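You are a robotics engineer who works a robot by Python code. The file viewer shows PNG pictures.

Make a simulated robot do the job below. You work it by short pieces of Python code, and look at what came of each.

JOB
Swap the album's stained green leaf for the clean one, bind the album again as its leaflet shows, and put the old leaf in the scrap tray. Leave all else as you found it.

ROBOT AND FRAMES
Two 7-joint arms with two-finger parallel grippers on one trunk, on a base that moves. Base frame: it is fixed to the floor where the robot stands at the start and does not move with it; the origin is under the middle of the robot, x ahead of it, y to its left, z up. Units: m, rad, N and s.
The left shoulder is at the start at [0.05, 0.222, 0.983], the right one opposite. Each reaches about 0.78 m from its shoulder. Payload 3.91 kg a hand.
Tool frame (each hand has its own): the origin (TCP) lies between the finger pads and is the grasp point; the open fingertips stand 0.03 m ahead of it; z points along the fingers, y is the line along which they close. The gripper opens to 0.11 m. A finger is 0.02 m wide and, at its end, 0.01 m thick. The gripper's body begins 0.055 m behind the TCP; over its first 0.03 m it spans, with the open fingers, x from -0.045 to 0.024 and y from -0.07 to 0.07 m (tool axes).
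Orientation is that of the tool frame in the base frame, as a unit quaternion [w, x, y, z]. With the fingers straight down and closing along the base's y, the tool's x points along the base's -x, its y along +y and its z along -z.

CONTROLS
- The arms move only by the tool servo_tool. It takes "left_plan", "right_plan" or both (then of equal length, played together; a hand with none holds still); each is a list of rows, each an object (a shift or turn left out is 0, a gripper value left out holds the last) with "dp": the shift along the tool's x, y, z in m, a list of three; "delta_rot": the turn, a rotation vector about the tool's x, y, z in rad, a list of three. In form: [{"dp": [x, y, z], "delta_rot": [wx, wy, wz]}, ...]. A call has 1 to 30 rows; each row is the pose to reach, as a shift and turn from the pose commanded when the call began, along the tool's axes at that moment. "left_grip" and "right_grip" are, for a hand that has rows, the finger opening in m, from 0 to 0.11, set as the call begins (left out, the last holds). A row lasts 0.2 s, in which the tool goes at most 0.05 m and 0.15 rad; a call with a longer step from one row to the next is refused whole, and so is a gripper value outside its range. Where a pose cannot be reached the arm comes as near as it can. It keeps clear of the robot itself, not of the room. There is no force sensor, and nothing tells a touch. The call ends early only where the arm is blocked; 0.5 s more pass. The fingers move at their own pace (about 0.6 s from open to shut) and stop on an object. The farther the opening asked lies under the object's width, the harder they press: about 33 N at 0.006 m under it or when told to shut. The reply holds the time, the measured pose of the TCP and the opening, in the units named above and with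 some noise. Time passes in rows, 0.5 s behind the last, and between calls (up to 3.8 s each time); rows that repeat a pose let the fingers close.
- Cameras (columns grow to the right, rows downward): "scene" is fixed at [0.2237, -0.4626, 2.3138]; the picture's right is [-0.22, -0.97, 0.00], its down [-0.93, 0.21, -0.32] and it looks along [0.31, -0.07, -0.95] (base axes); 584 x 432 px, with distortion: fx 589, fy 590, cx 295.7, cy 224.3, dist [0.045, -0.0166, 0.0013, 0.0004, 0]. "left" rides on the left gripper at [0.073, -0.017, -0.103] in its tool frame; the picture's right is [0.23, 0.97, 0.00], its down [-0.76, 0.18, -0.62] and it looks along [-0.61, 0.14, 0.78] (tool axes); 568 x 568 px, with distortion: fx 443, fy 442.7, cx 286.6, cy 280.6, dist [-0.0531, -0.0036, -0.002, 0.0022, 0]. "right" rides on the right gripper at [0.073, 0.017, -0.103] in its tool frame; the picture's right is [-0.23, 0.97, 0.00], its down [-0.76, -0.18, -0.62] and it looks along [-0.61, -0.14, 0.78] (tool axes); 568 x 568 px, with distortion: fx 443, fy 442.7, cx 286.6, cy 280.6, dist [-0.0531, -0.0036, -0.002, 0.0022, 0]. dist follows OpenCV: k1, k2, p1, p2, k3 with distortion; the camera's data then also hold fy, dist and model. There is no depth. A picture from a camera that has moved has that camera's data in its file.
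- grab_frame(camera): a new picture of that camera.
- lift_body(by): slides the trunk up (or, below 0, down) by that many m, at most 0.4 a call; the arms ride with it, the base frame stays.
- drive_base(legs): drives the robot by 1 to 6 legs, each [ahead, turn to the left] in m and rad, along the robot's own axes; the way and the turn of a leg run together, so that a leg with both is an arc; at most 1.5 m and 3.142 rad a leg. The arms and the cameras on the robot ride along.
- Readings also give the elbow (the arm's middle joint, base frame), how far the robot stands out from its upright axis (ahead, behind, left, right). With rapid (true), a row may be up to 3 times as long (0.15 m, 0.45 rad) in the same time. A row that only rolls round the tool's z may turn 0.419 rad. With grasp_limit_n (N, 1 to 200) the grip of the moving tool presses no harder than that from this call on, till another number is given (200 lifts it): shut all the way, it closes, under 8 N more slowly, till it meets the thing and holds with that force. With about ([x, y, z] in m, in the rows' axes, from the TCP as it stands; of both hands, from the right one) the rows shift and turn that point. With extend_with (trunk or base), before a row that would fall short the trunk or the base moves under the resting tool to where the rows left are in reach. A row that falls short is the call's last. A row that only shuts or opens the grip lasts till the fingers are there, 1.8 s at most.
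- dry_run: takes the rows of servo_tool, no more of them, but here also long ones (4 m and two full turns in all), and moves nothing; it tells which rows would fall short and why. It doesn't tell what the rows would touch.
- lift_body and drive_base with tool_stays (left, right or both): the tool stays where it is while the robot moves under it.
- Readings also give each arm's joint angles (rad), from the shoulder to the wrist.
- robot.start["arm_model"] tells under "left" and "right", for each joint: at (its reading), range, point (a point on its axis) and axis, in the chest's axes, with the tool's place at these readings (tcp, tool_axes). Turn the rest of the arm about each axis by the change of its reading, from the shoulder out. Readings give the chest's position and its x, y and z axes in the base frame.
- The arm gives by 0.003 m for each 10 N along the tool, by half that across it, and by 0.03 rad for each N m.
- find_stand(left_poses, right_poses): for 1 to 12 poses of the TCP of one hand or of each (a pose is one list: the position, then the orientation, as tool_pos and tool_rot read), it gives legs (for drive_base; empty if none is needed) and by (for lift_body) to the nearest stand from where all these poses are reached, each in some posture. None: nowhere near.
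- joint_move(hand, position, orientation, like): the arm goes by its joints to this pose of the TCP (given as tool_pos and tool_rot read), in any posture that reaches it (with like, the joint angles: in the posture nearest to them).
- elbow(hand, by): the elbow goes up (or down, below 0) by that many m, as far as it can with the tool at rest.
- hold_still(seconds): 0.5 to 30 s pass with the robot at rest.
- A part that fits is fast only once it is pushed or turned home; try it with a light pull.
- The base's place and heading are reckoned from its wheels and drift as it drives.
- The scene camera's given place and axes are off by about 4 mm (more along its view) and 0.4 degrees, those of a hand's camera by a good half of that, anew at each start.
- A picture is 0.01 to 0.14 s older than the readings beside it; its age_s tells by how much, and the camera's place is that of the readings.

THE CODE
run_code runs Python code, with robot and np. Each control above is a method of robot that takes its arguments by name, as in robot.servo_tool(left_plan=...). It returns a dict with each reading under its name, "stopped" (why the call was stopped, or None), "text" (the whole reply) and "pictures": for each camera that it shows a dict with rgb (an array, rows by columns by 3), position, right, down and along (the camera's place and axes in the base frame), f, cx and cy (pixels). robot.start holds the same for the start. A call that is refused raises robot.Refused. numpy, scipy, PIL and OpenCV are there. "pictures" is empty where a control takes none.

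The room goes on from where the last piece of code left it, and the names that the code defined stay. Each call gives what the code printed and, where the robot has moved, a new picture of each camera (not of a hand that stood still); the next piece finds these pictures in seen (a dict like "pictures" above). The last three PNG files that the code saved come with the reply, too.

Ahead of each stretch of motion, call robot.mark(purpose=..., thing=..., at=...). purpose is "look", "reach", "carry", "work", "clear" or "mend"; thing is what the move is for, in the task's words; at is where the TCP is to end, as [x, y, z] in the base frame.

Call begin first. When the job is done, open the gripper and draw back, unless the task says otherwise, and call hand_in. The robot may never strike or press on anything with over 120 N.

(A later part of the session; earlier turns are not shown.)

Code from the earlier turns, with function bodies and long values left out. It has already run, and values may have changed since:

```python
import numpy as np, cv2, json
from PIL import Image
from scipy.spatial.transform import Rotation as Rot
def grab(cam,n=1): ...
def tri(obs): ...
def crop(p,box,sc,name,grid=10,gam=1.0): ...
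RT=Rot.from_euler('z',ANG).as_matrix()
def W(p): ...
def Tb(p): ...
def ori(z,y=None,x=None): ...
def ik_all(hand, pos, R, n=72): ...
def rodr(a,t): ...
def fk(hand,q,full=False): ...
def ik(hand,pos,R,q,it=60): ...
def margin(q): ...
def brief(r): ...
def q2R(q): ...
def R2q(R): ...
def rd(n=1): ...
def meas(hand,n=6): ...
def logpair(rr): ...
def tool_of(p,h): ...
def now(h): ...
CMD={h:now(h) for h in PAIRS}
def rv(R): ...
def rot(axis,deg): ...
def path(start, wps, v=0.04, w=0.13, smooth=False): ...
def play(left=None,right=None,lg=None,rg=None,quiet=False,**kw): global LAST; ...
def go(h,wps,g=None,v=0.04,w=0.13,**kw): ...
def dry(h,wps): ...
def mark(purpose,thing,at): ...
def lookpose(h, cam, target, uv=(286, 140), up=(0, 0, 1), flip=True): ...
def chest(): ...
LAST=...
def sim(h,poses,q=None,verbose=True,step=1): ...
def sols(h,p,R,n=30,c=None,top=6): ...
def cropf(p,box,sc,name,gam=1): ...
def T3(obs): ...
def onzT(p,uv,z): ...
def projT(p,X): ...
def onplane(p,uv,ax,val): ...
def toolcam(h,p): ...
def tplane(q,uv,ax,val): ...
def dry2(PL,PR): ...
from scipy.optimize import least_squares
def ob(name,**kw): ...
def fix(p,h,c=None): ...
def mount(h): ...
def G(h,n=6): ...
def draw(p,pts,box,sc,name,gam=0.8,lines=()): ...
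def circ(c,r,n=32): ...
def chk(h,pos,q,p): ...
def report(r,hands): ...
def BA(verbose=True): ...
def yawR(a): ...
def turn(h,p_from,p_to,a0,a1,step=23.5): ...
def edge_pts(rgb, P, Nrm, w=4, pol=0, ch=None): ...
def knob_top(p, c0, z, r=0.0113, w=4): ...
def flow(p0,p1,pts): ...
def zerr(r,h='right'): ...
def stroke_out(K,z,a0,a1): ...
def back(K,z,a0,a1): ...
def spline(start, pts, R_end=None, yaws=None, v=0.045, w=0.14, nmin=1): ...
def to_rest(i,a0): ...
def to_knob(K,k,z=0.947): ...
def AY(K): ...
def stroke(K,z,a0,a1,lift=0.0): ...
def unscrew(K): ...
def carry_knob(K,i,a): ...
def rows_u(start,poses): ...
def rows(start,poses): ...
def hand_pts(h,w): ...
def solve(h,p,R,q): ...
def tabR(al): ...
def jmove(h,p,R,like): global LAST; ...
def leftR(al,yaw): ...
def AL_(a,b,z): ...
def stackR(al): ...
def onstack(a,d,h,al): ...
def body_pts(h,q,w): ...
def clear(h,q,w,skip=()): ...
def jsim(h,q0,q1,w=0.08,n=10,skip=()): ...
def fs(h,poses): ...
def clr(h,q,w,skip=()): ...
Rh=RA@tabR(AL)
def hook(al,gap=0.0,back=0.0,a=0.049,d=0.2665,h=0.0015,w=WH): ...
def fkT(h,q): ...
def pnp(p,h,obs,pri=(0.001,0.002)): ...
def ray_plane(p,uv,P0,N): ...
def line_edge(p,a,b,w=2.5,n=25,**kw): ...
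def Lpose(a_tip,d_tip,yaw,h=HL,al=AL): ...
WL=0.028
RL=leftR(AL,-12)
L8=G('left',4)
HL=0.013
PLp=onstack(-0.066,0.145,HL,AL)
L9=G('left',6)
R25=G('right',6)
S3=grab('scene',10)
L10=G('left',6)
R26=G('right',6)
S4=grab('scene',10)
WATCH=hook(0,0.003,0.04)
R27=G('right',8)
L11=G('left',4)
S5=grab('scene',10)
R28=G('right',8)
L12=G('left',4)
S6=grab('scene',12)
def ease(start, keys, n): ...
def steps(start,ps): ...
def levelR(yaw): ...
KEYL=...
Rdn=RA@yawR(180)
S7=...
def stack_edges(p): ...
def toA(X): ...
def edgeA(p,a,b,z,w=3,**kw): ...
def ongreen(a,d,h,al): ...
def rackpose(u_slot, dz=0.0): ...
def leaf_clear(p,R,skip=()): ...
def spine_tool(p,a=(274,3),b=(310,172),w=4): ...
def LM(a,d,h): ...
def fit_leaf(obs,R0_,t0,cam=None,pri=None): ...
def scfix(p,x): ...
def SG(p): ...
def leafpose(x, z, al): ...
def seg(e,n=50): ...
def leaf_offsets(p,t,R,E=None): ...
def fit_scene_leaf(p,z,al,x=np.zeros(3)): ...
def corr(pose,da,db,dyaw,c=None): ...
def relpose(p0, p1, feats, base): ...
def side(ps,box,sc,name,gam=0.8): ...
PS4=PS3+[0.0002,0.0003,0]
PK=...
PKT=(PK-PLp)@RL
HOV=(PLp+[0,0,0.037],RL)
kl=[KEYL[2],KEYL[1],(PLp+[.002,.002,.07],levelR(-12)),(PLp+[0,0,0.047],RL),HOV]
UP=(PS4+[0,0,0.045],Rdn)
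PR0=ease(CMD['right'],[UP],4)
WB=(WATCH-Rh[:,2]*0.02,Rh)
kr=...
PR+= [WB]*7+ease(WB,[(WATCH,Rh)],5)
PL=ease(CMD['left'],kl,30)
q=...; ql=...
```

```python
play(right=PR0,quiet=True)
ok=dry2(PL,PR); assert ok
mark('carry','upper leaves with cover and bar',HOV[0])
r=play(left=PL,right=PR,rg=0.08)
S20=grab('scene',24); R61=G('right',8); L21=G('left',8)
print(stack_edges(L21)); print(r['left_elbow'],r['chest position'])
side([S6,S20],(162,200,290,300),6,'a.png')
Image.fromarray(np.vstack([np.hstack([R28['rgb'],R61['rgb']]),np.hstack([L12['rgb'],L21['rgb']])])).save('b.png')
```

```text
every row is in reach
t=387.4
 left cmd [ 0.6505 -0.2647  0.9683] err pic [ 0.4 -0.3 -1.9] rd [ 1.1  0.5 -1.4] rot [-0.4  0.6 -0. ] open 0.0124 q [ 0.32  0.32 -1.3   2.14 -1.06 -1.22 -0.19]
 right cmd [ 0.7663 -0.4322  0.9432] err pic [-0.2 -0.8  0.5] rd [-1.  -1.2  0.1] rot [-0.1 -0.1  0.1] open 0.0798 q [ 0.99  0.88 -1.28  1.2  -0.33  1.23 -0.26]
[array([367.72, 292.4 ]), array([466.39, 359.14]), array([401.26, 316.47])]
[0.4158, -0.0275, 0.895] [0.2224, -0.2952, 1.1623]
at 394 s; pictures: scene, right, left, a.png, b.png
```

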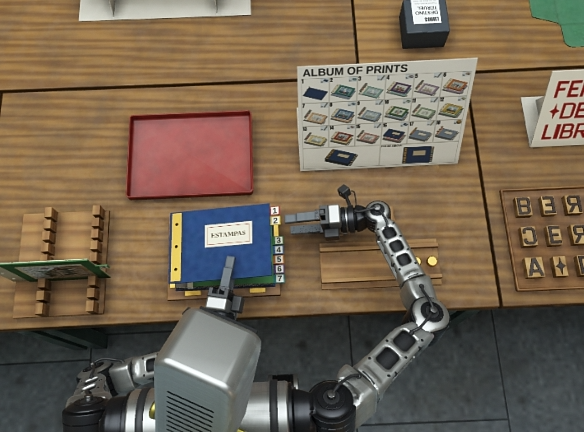

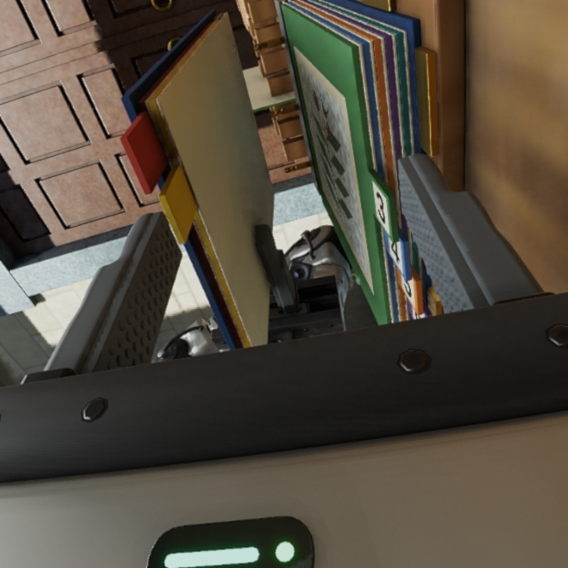

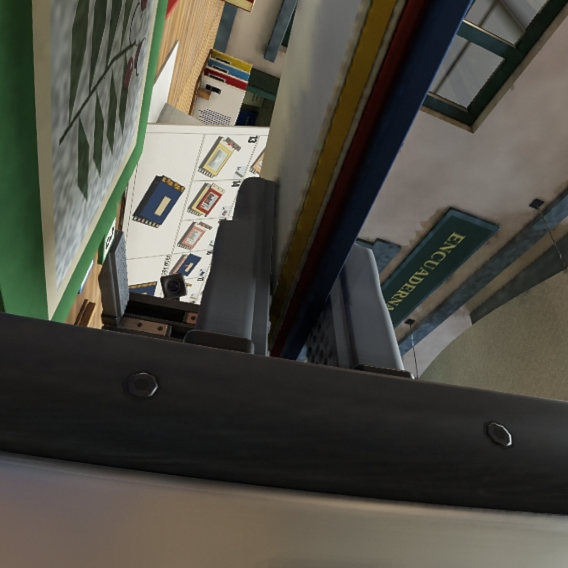

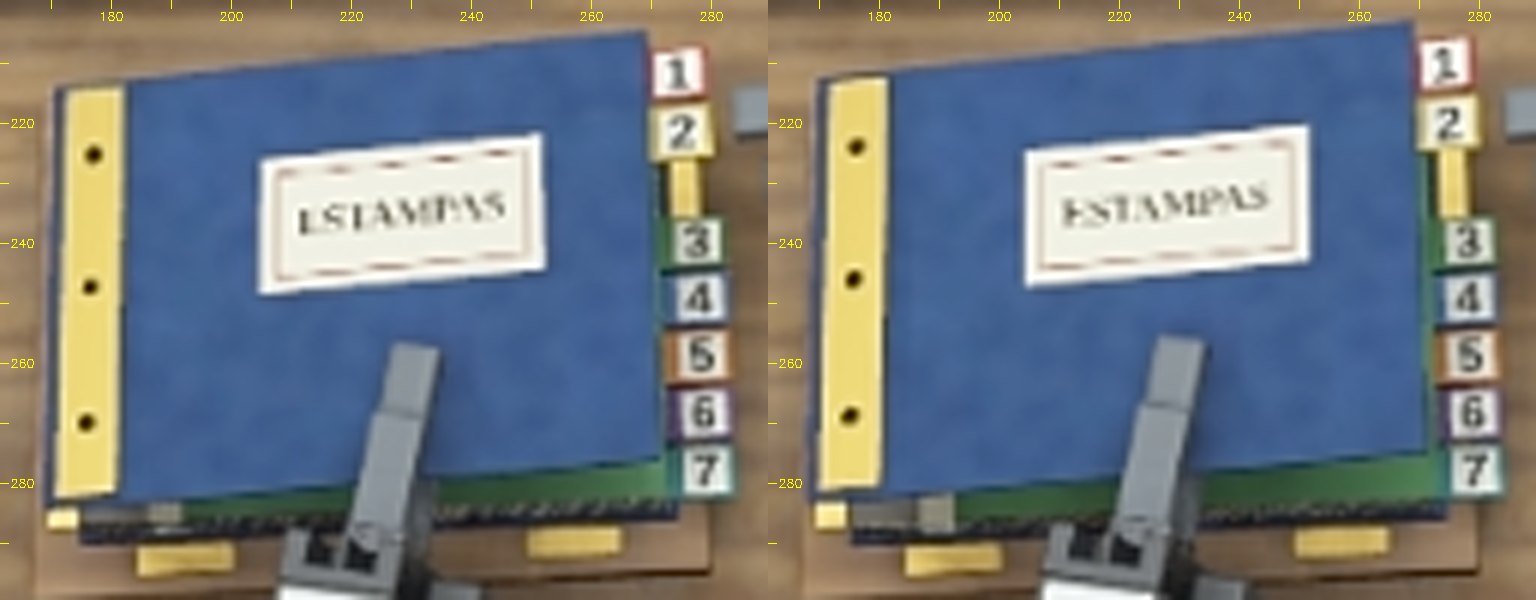

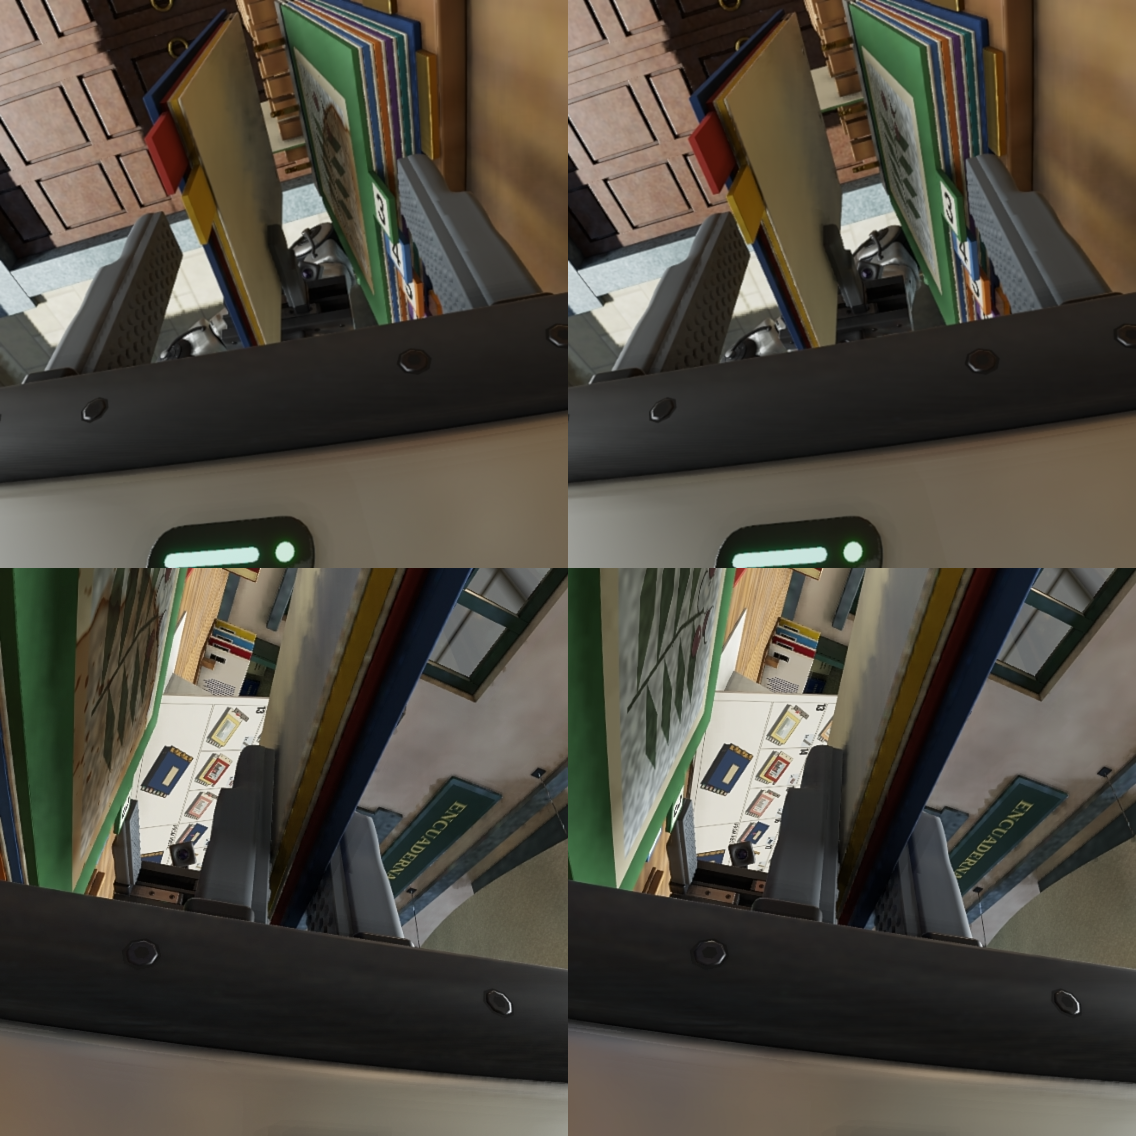

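```python
def tm(p0,p1,pt,win=5,srch=6,guess=(0,0),up=8):
    x,y=int(round(pt[0])),int(round(pt[1])); gx,gy=int(round(guess[0])),int(round(guess[1]))
    a=np.pad(p0['rgb'],((60,60),(60,60),(0,0)),mode='edge').astype(np.float32); b=np.pad(p1['rgb'],((60,60),(60,60),(0,0)),mode='edge').astype(np.float32); x+=60;y+=60
    m=3
    A=cv2.resize(a[y-win-m:y+win+m+1,x-win-m:x+win+m+1],None,fx=up,fy=up,interpolation=cv2.INTER_CUBIC)[m*up:-m*up,m*up:-m*up]
    B=cv2.resize(b[y+gy-win-srch-m:y+gy+win+srch+m+1,x+gx-win-srch-m:x+gx+win+srch+m+1],None,fx=up,fy=up,interpolation=cv2.INTER_CUBIC)[m*up:-m*up,m*up:-m*up]
    C=cv2.matchTemplate(B,A,cv2.TM_CCOEFF_NORMED); j,i=np.unravel_index(np.argmax(C),C.shape)
    dx=dy=0
    if 0<i<C.shape[1]-1 and 0<j<C.shape[0]-1:
        dx=0.5*(C[j,i-1]-C[j,i+1])/(C[j,i-1]-2*C[j,i]+C[j,i+1]); dy=0.5*(C[j-1,i]-C[j+1,i])/(C[j-1,i]-2*C[j,i]+C[j+1,i])
    return np.array([(i+dx)/up-srch+gx,(j+dy)/up-srch+gy]),C[j,i]
SF={'h1':((177,225),3),'h2':((176.3,247),3),'h3':((175.7,270),3),'lTL':((205,226),4),'lTR':((251,222),4),'lBL':((204.5,248),4),'lBR':((252,244),4),'t1':((274.5,211),3),'t2':((275,221),3),'barT':((181,214),3),'barB':((180,280),2)}
for k,(pt,w) in SF.items(): print(k,[ (np.round(tm(S6,S,pt,w,4,g)[0],2)) for S,g in ((S20,(0,-1)),(S5,(1,2)),(S4,(2,4)))])
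print('static',[np.round(tm(S6,S20,pt,4,3)[0],2) for pt in [(277.5,259),(278,268),(192,292),(257,290),(130,197),(252,112)]])
side([R28,R61],(110,0,330,260),3.2,'a.png',gam=0.6)
```

```text
h1 [array([-0.86, -1.36]), array([0.98, 1.4 ]), array([2.52, 4.3 ])]
h2 [array([-0.83, -1.21]), array([0.95, 1.16]), array([2.63, 4.09])]
h3 [array([-0.76, -1.11]), array([1.12, 0.92]), array([2.34, 3.77])]
lTL [array([-0.69, -1.35]), array([0.71, 1.51]), array([1.59, 3.89])]
lTR [array([-0.12, -1.71]), array([0.59, 1.18]), array([0.86, 3.88])]
lBL [array([-0.49, -1.48]), array([0.81, 1.14]), array([1.79, 3.31])]
lBR [array([-0.51, -1.31]), array([0.3 , 1.27]), array([0.98, 3.57])]
t1 [array([-0.16, -1.74]), array([0.22, 1.31]), array([2.19, 1.73])]
t2 [array([-0.26, -1.4 ]), array([0.22, 1.4 ]), array([0.38, 4.08])]
barT [array([-0.73, -1.61]), array([1.05, 1.24]), array([2.48, 4.11])]
barB [array([-0.71, -1.05]), array([1.06, 1.04]), array([2.16, 3.  ])]
static [array([0.12, 0.03]), array([0.15, 0.01]), array([0.41, 0.03]), array([0.33, 0.02]), array([ 0., -0.]), array([-0.  ,  0.01])]
at 394 s; pictures: a.png
```

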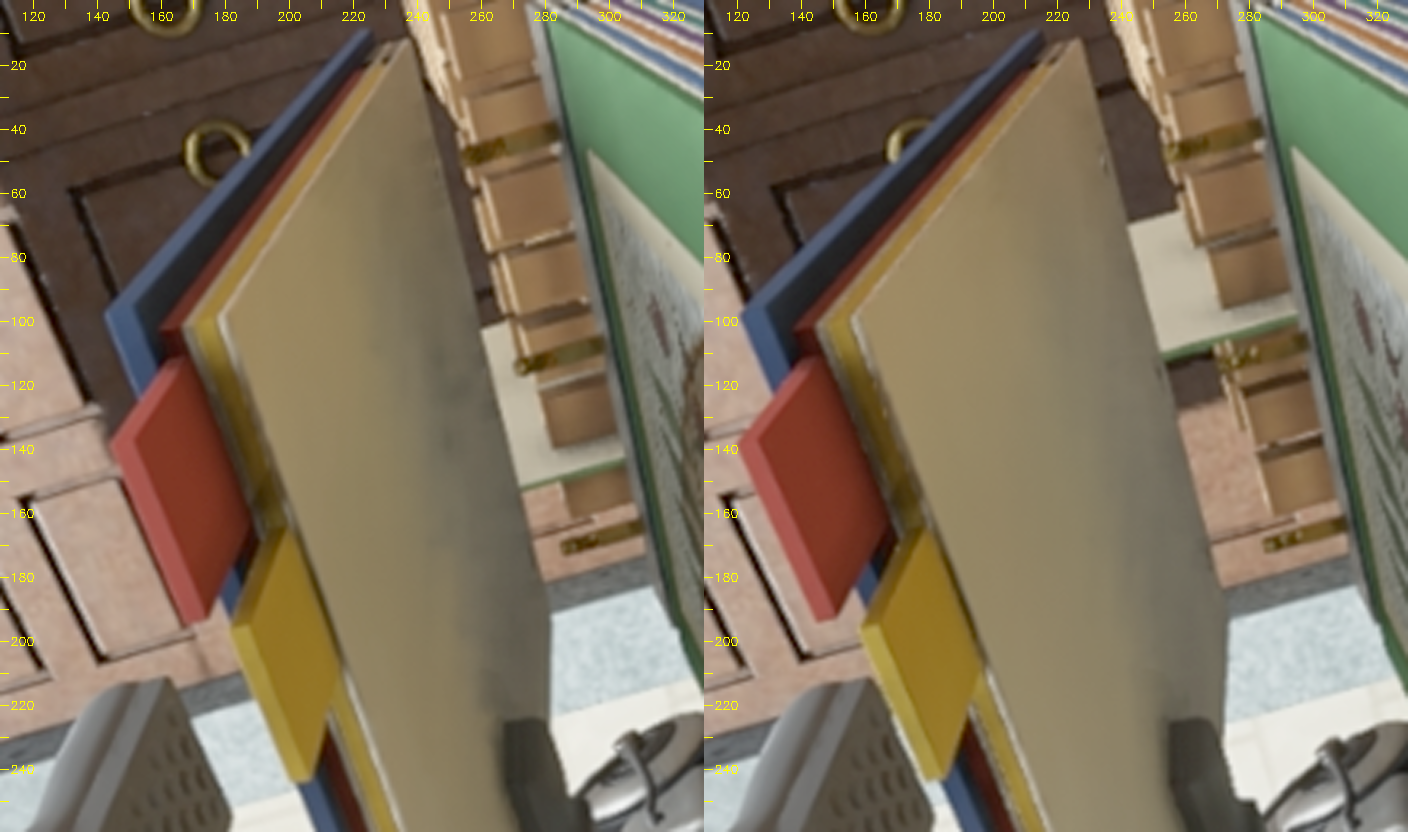

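```python
def rayT(p,px):
    c=Tb(p['position']); al=RT.T@np.array(p['along'])
    for dz in (1,-1):
        d=onzT(p,np.array(px,float),c[2]+dz)-c
        if d@al>0: break
    # robust: take the ray whose projection comes back to the pixel
    return c,d/np.linalg.norm(d)
def hit(p,px,P0,n):
    c,d=rayT(p,px); return c+d*((np.array(P0)-c)@n)/(d@n)
S6c=SG(S6); nS=stackR(8)[:,2]; LIFT=np.array([0,0,0.027])
XS={k:hit(S6c,pt,onstack(0,0,0.0154 if k[0] in 'hb' else (0.0123 if k[0]=='l' else 0.007),8)+LIFT,nS) for k,(pt,w) in SF.items()}
ev=np.array([0,1.,0])
RFp={'redT':((146,137),-0.386),'redB':((168,194),-0.386),'yelT':((183,196),-0.386),'yelB':((202,243),-0.386),'corner':((179,99),-0.366),'cov':((144,98),-0.363),'spine':((235,14),-0.122)}
XR={k:hit(R28,pt,[0,v,0],ev) for k,(pt,v) in RFp.items()}
RFs=[((258,48),-0.136),((288,169),-0.136),((420,19),-0.365),((433,52),-0.373),((436,152),-0.373),((360,43),-0.368),((404,132),-0.368),((88,155),3.0),((117,155),3.0),((60,110),3.0),((50,20),3.0),((130,58),3.0),((30,270),3.0),((100,210),3.0)]
XRs=[hit(R28,pt,[0,v,0],ev) for pt,v in RFs]
eu=np.array([1.,0,0])
LFs=[((458,212),3.0),((497,228),3.0),((538,205),3.0),((430,96),3.0),((477,128),3.0),((411,322),3.0),((168,203),0.98),((228,160),1.02),((213,200),1.02),((200,236),1.02),((163,128),0.96),((220,92),1.6)]
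XLs=[hit(L12,pt,[u,0,0],eu) for pt,u in LFs]
H0=np.array([XS['h1'],XS['h2'],XS['h3']])-nS*0.0154; CP=H0[1]
def packfit(S,R_,L_,dz,verbose=True):
    mv=lambda X,d:(np.atleast_2d(X)-CP)@Rot.from_rotvec(d[3:6]).as_matrix().T+CP+d[:3]
    inv=lambda X,d,c:(np.atleast_2d(X)-c-d[:3])@Rot.from_rotvec(d[3:6]).as_matrix()+c
    d0=np.r_[0,0,dz,0,0,0]
    oS=[];oR=[];oRs=[];oL=[]
    for k,(pt,w) in SF.items():
        f,c=tm(S6,S,pt,w,2,projT(S6c,mv(XS[k],d0))[0]-pt)
        if c>0.85: oS.append((k,XS[k],np.array(pt)+f))
    if R_ is not None:
        for k,(pt,v) in RFp.items():
            f,c=tm(R28,R_,pt,4,9,projT(R28,mv(XR[k],d0))[0]-pt)
            if c>0.8: oR.append((k,XR[k],np.array(pt)+f))
        for (pt,v),X in zip(RFs,XRs):
            f,c=tm(R28,R_,pt,6,6)
            if c>0.85: oRs.append((pt,X,np.array(pt)+f))
    if L_ is not None:
        for (pt,v),X in zip(LFs,XLs):
            f,c=tm(L12,L_,pt,8,8,projT(L12,inv(X,d0,CP))[0]-pt)
            if c>0.85: oL.append((pt,X,np.array(pt)+f))
    A=lambda o,i:np.array([x[i] for x in o])
    def res(x):
        d=x[:6];e=x[6:]; out=[(projT(S6c,mv(A(oS,1),d))-A(oS,2))/0.15]
        if oR: out+=[(projT(R28,inv(mv(A(oR,1),d),e,WATCH))-A(oR,2))/0.5,(projT(R28,inv(A(oRs,1),e,WATCH))-A(oRs,2))/0.25]
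        if oL: out+=[(projT(L12,inv(A(oL,1),d,CP))-A(oL,2))/0.6]
        return out
    s=least_squares(lambda x:np.r_[np.concatenate([o.ravel() for o in res(x)]),x[6:9]/0.002,x[9:]/0.01,(x[2]-dz)/0.002],np.r_[d0,np.zeros(6)],x_scale=1e-3,loss='soft_l1')
    if verbose:
        for o,r_ in zip([z for z in (oS,oR,oRs,oL) if z],res(s.x)): print('   ',len(o),np.abs(r_).max(1).round(1))
    print('pack',(s.x[:3]*1e3).round(2),np.degrees(s.x[3:6]).round(2),'holes',((mv(H0,s.x)-H0)*1e3).round(1).tolist(),'rcam',(s.x[6:9]*1e3).round(1))
    return s.x[:6]
print(H0.round(4))
d20=packfit(S20,R61,L21,0.008)
d5=packfit(S5,R27,L11,-0.012)
d4=packfit(S4,None,L10,-0.027)
```

```text
[[ 0.7747 -0.1361  0.9271]
 [ 0.7188 -0.1358  0.9271]
 [ 0.6617 -0.1358  0.927 ]]
    11 [0.7 0.8 0.6 0.6 1.8 1.1 1.  1.6 0.3 0.6 0.6]
    4 [0.5 8.9 0.5 0.8]
    14 [2.1 4.5 0.4 0.7 0.9 3.9 4.1 0.2 0.2 0.7 2.6 1.2 0.4 0.2]
    11 [0.1 0.5 0.  3.6 0.3 0.3 0.4 0.9 0.8 0.7 0.1]
pack [0.9  0.17 8.37] [-0.04 -0.16 -0.02] holes [[0.9, 0.1, 8.5], [0.9, 0.2, 8.4], [0.9, 0.2, 8.2]] rcam [-0.7 -2.2  0.5]
    11 [0.5 0.5 0.6 1.2 1.3 0.2 1.  1.  0.2 1.1 0.7]
    4 [10.9  5.8  1.1  0.3]
    12 [0.  0.6 0.1 0.1 7.  0.1 0.2 0.2 0.2 0.9 0.3 0.1]
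    10 [0.2 0.5 0.3 2.8 0.  0.2 1.1 1.8 1.5 0.4]
pack [  0.53  -0.13 -11.87] [ 0.04 -0.02  0.02] holes [[0.5, -0.1, -11.8], [0.5, -0.1, -11.9], [0.5, -0.1, -11.9]] rcam [ 0.  -0.1  0.1]
    9 [2.4 3.6 1.7 1.1 1.6 0.7 0.3 0.8 1.5]
    8 [0.2 0.4 0.3 7.7 0.3 0.8 1.  0.5]
pack [  0.11   0.05 -31.09] [-0.21 -0.04 -0.06] holes [[0.1, -0.0, -31.1], [0.1, 0.0, -31.1], [0.1, 0.1, -31.1]] rcam [0. 0. 0.]
at 394 s; pictures: none, as the robot has not moved
```

```python
PL2=PLp+[-0.0005,-0.0001,0]
r=play(left=ease(CMD['left'],[(PL2+[0,0,0.028],RL)],4))
S21=grab('scene',24); R62=G('right',8); L22=G('left',8)
d21=packfit(S21,R62,L22,-0.001)
side([S6,S21],(162,200,212,300),9,'a.png')
side([R28,R62],(215,0,330,200),5,'b.png',gam=0.6)
```

```text
t=397.3
 left cmd [ 0.65   -0.2648  0.9593] err pic [-0.7 -1.  -1.7] rd [ 0.2  0.5 -1.3] rot [-0.4  0.6 -0. ] open 0.0124 q [ 0.31  0.32 -1.3   2.12 -1.08 -1.21 -0.16]
    11 [0.4 0.2 0.6 0.4 0.1 0.8 0.3 0.3 0.1 0.6 0.6]
    5 [6.5 0.7 0.6 0.3 0.3]
    14 [1.9 3.5 0.1 0.5 0.7 4.4 4.9 0.3 0.5 0.6 2.7 1.4 0.9 0.4]
    12 [0.2 0.5 0.3 1.4 0.3 0.2 0.2 0.2 0.2 0.1 1.8 0.3]
pack [ 0.14 -0.12 -0.74] [-0.03 -0.14 -0.02] holes [[0.1, -0.1, -0.6], [0.1, -0.1, -0.7], [0.1, -0.1, -0.9]] rcam [-0.9 -1.9  0.3]
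at 404 s; pictures: scene, left, a.png, b.png
```

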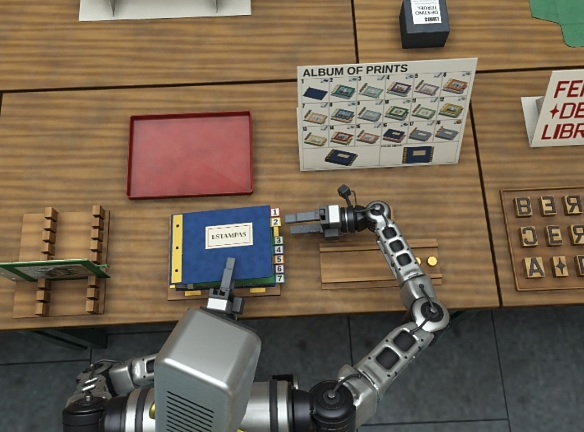

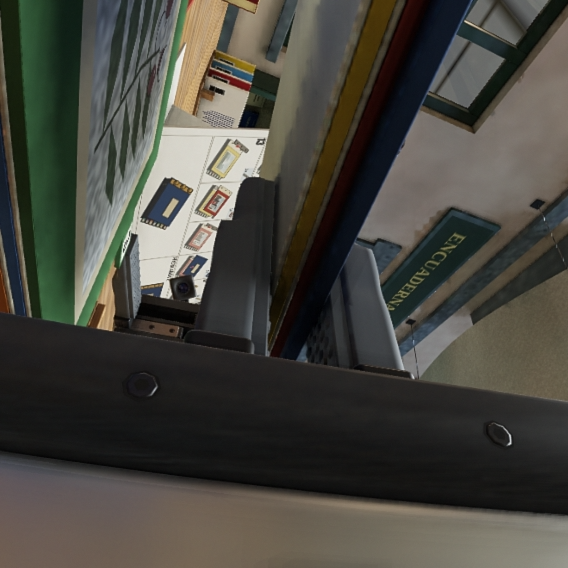

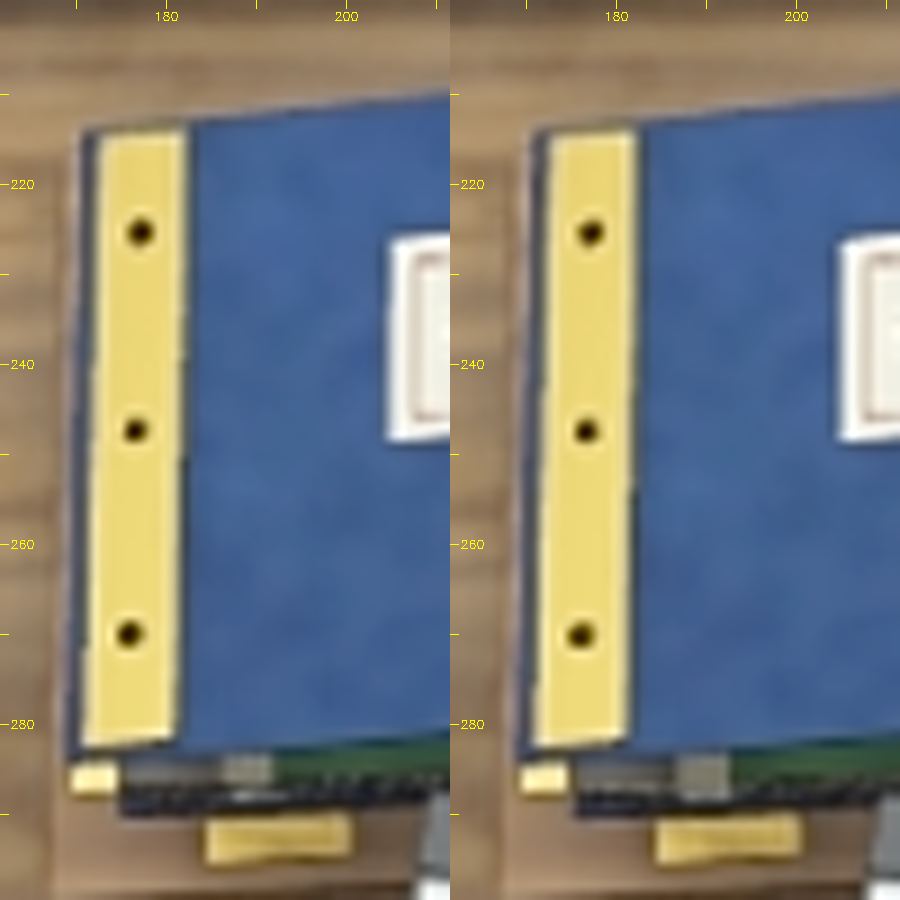

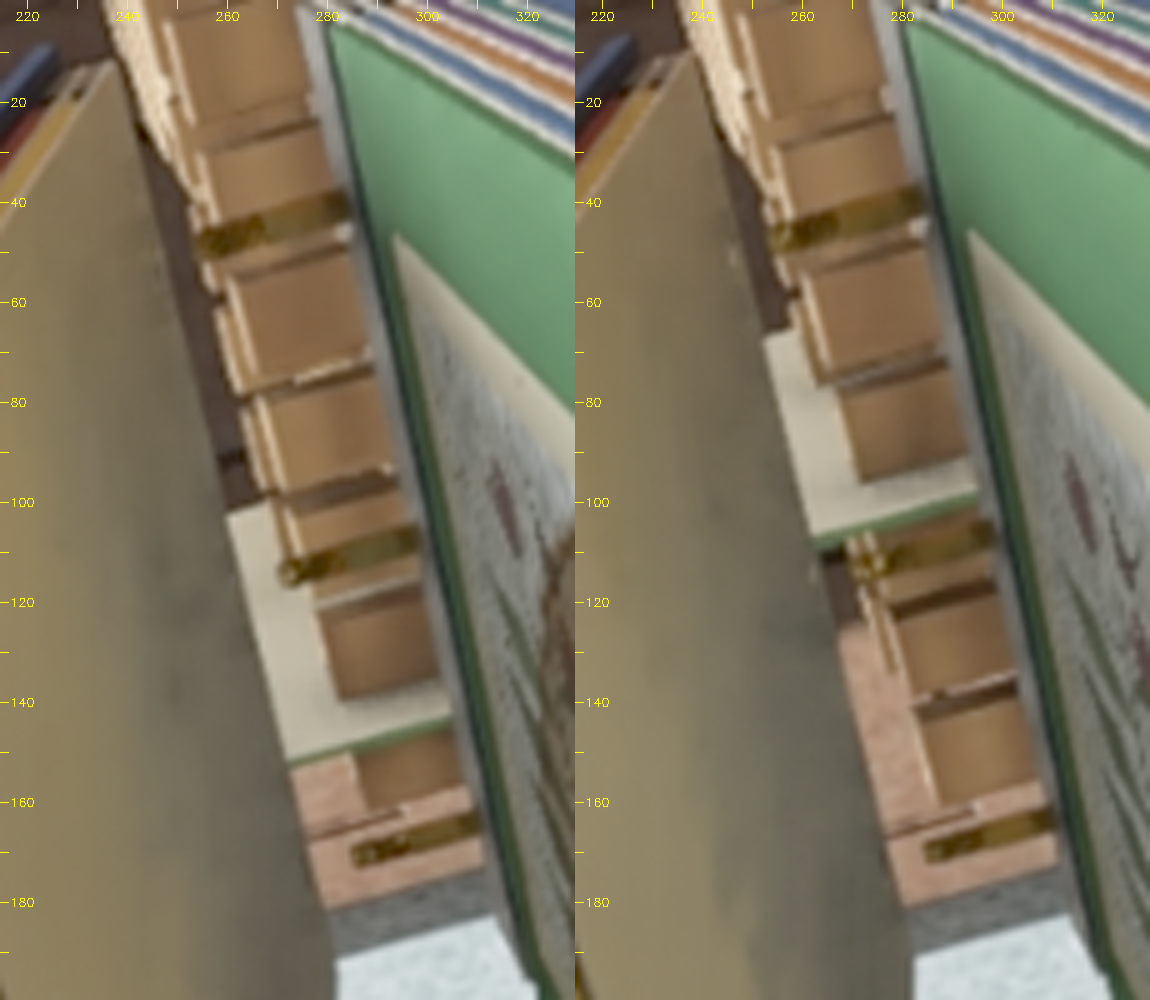

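```python
PL3=PL2+[0.0001,0,0]
r=play(left=ease(CMD['left'],[(PL3+[0,0,0.017],RL)],8))
S22=grab('scene',24); R63=G('right',8); L23=G('left',8)
d22=packfit(S22,R63,L23,-0.012); print(stack_edges(L23),stack_edges(L11))
side([S5,S22],(162,200,212,300),9,'a.png')
side([R27,R63],(205,0,320,200),5,'b.png',gam=0.6)
```

```text
t=407.8
 left cmd [ 0.6501 -0.2648  0.9483] err pic [-0.4 -0.9 -0.7] rd [-0.6  1.1 -0.3] rot [-0.4  0.5 -0. ] open 0.0124 q [ 0.3   0.33 -1.31  2.09 -1.1  -1.2  -0.12]
    11 [0.7 1.  0.7 1.4 1.  0.3 0.4 1.1 0.2 0.9 1.3]
    4 [2.5 5.6 1.2 0.6]
    12 [0.4 0.3 0.7 4.6 4.8 0.3 0.1 0.3 2.9 1.2 0.6 0.3]
    11 [ 0.3  0.3  0.2  0.7  0.4  0.2  1.3  2.1  1.7 16.4  0.6]
pack [  0.35   0.3  -11.13] [ 0.01 -0.19  0.02] holes [[0.3, 0.3, -10.9], [0.3, 0.3, -11.1], [0.3, 0.3, -11.3]] rcam [-0.8 -2.   0.4]
[array([366.93, 293.77]), array([465.99, 359.94]), array([401.35, 316.49])] [array([366.82, 293.86]), array([465.9, 360.7]), array([400.98, 316.53])]
at 415 s; pictures: scene, left, a.png, b.png
```

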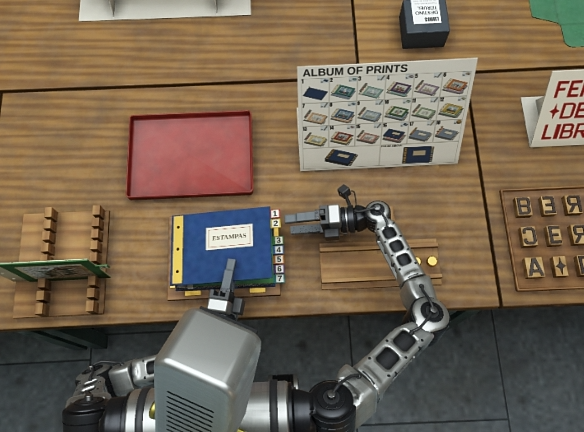

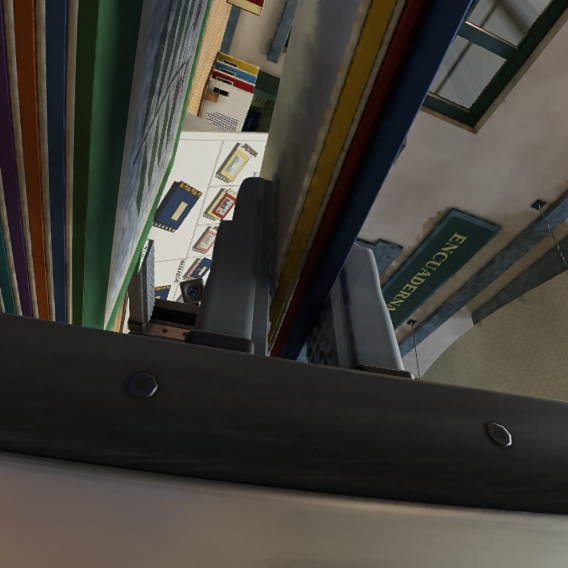

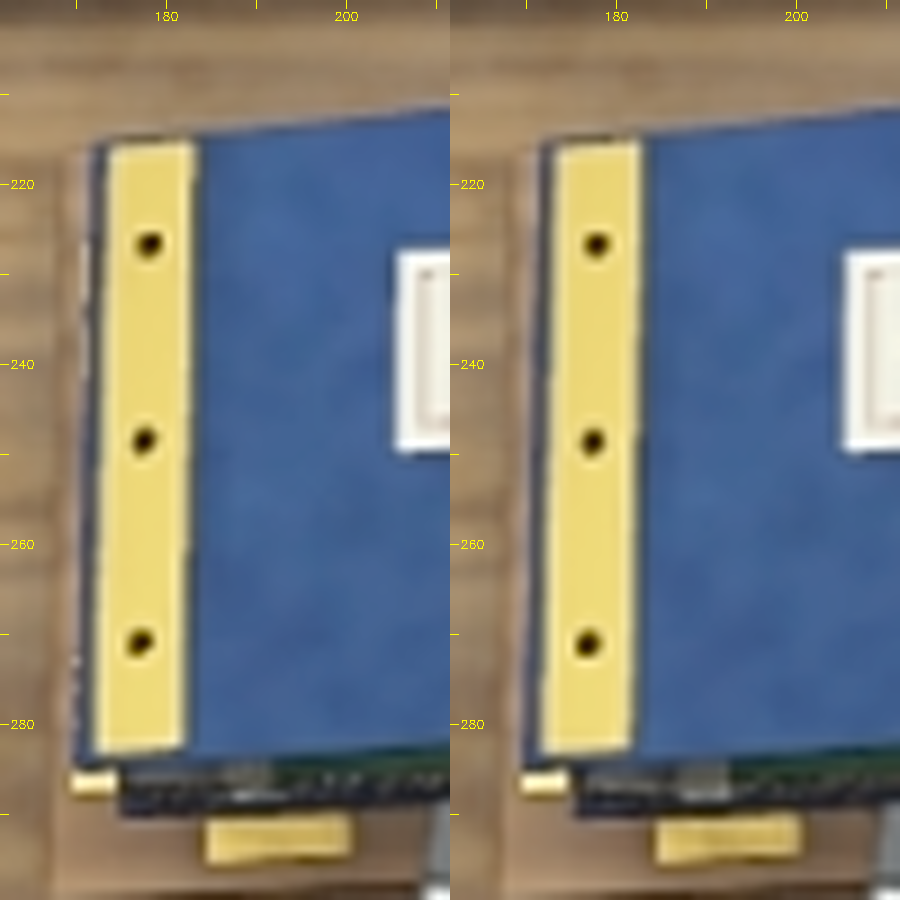

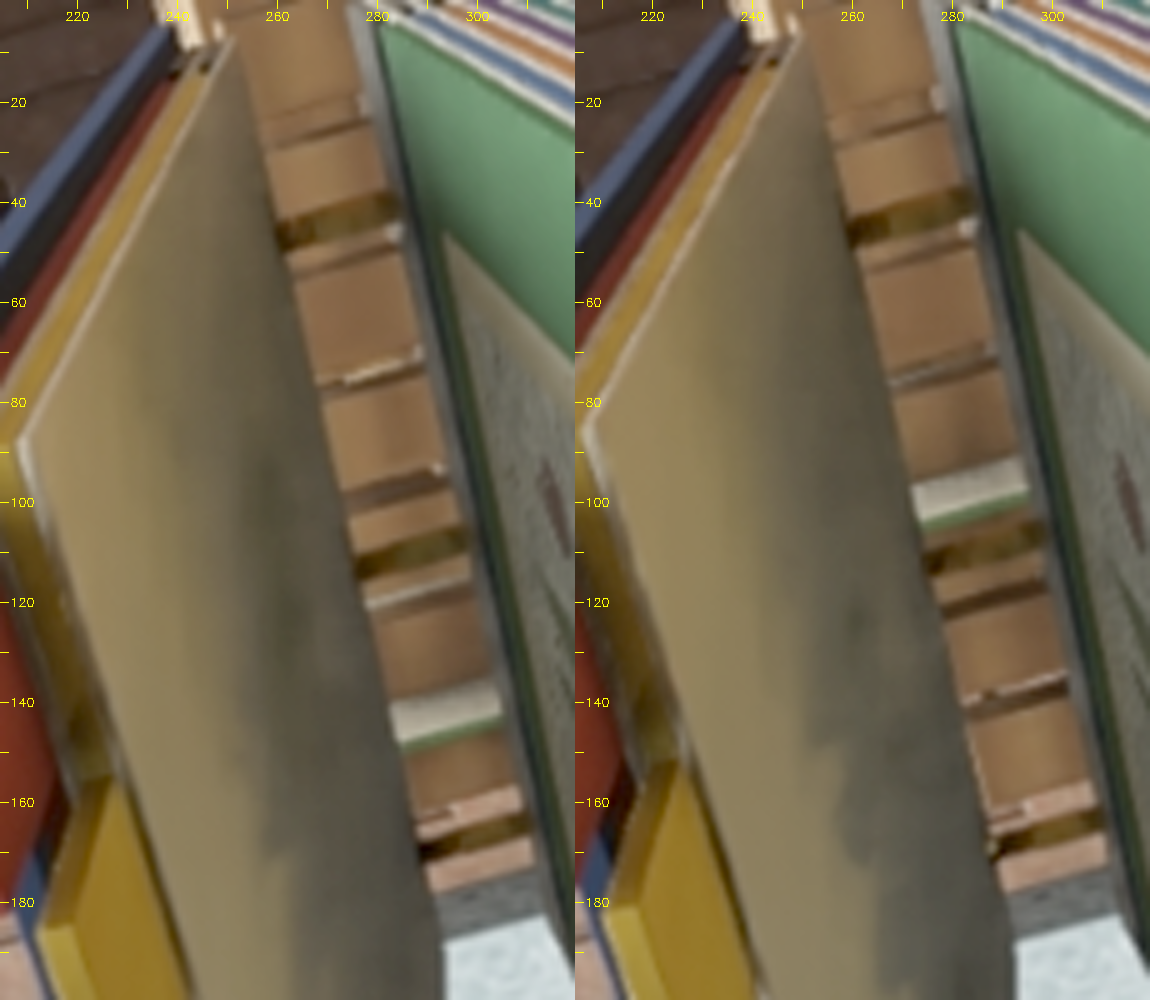

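```python
print(hook(8),hook(8,0.003),WATCH,hook(0),hook(0,0.003))
PLd=ease(CMD['left'],[(PL3+[0,0,0.0003],RL)],10)
PRd=ease(CMD['right'],[(hook(8,0.004),Rh)],10)
r=play(left=PLd,right=PRd)
S23=grab('scene',24); R64=G('right',8); L24=G('left',8)
print(stack_edges(L24),stack_edges(L10))
side([S4,S23],(162,200,290,300),6,'a.png')
Image.fromarray(np.vstack([np.hstack([R26['rgb'],R64['rgb']]),np.hstack([L10['rgb'],L24['rgb']])])).save('b.png')
```

```text
[ 0.7661 -0.3894  0.9776] [ 0.7661 -0.3898  0.9747] [ 0.7663 -0.4322  0.9432] [ 0.7662 -0.3922  0.9406] [ 0.7662 -0.3926  0.9376]
t=419.4
 left cmd [ 0.6501 -0.2648  0.9316] err pic [-0.8 -1.6 -1.5] rd [-0.7 -0.3 -0.7] rot [-0.2  0.6 -0.1] open 0.0122 q [ 0.3   0.34 -1.33  2.04 -1.14 -1.19 -0.06]
 right cmd [ 0.7661 -0.39    0.9737] err pic [-0.5  0.2  0.6] rd [ 1.3 -0.6 -0.6] rot [-0.1 -0.2  0.2] open 0.0798 q [ 1.06  0.88 -1.32  1.34 -0.33  1.1  -0.17]
[array([367.43, 294.09]), array([466.59, 360.5 ]), array([401.72, 316.38])] [array([364.98, 293.58]), array([466.38, 359.82]), array([399.81, 316.27])]
at 426 s; pictures: scene, right, left, a.png, b.png
```

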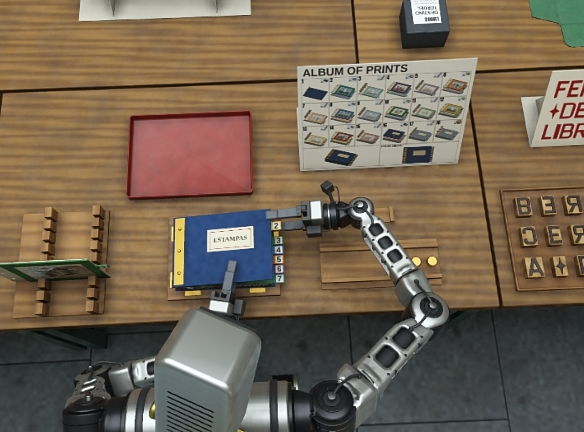

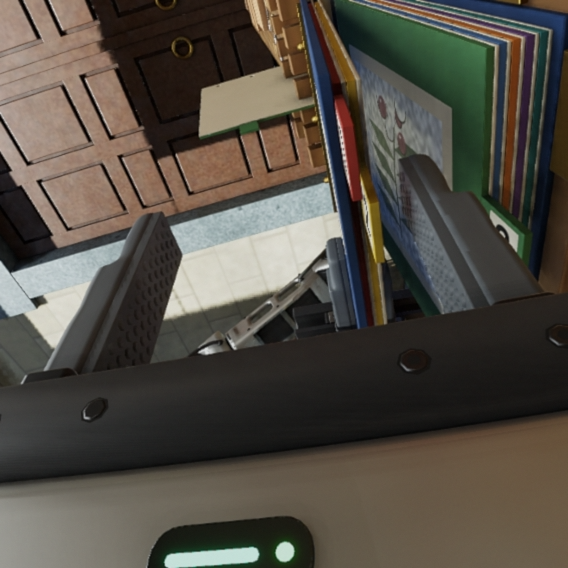

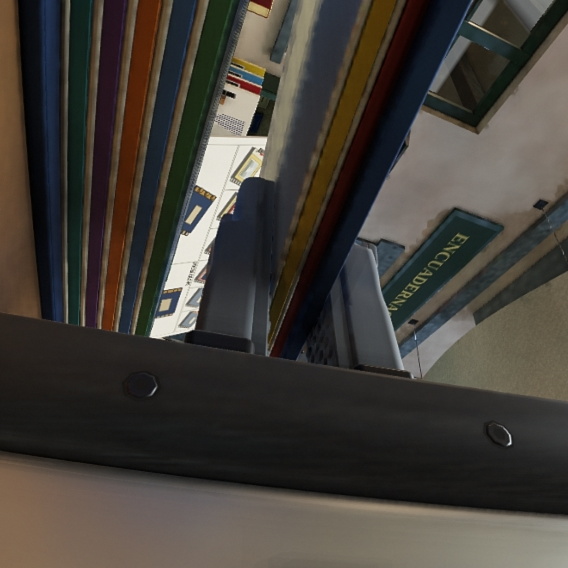

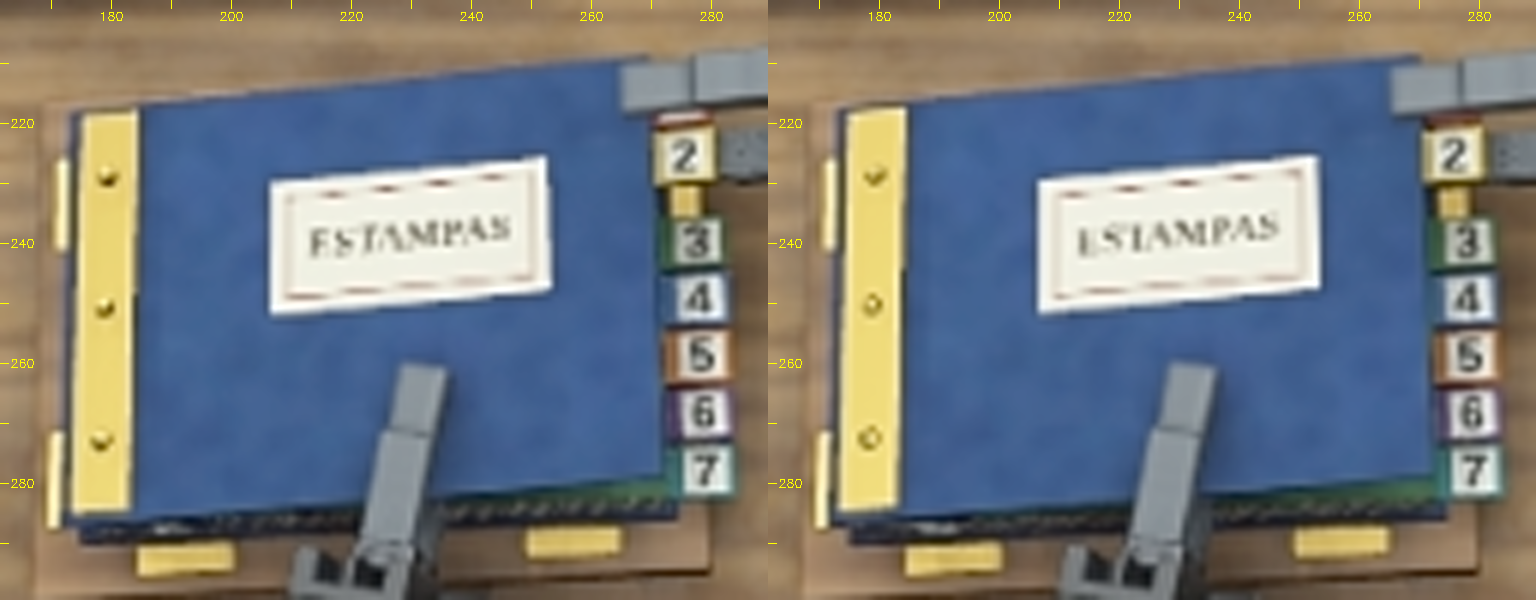

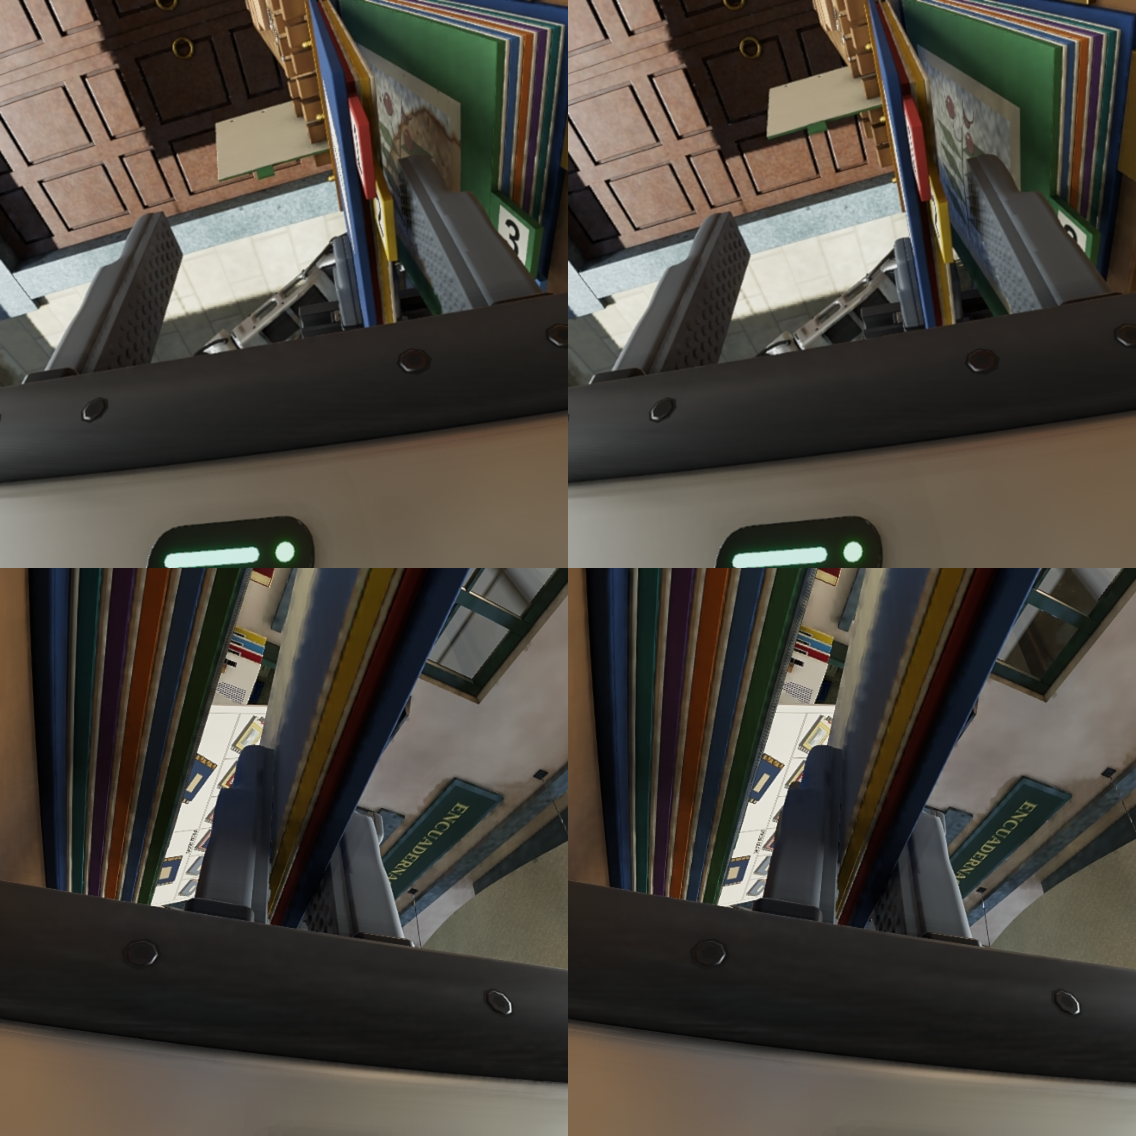

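```python
mark('clear','upper leaves with cover and bar',Lpose(-0.097,0.134,-32,HL)[0])
play(right=ease(CMD['right'],[(hook(8),Rh)],2),quiet=True)
r=play(left=[(PLp,RL)]*3,lg=WL)
S24=grab('scene',16); R65=G('right',6); L25=G('left',6)
side([S3,S24],(162,200,290,300),6,'a.png')
Image.fromarray(np.vstack([np.hstack([R25['rgb'],R65['rgb']]),np.hstack([L9['rgb'],L25['rgb']])])).save('b.png')
print(L8['tool'][0],L9['tool'][0],R25['tool'][0])
```

```text
t=427.7
 left cmd [ 0.6505 -0.2647  0.9313] err pic [-0.8 -2.  -0.3] rd [ 0.4 -0.5  0.7] rot [-0.3 -0.  -0.2] open 0.0283 q [ 0.3   0.34 -1.33  2.04 -1.15 -1.19 -0.05]
[ 0.5925 -0.2392  0.926 ] [ 0.651  -0.2651  0.9311] [ 0.7659 -0.3888  0.978 ]
at 428 s; pictures: scene, right, left, a.png, b.png
```

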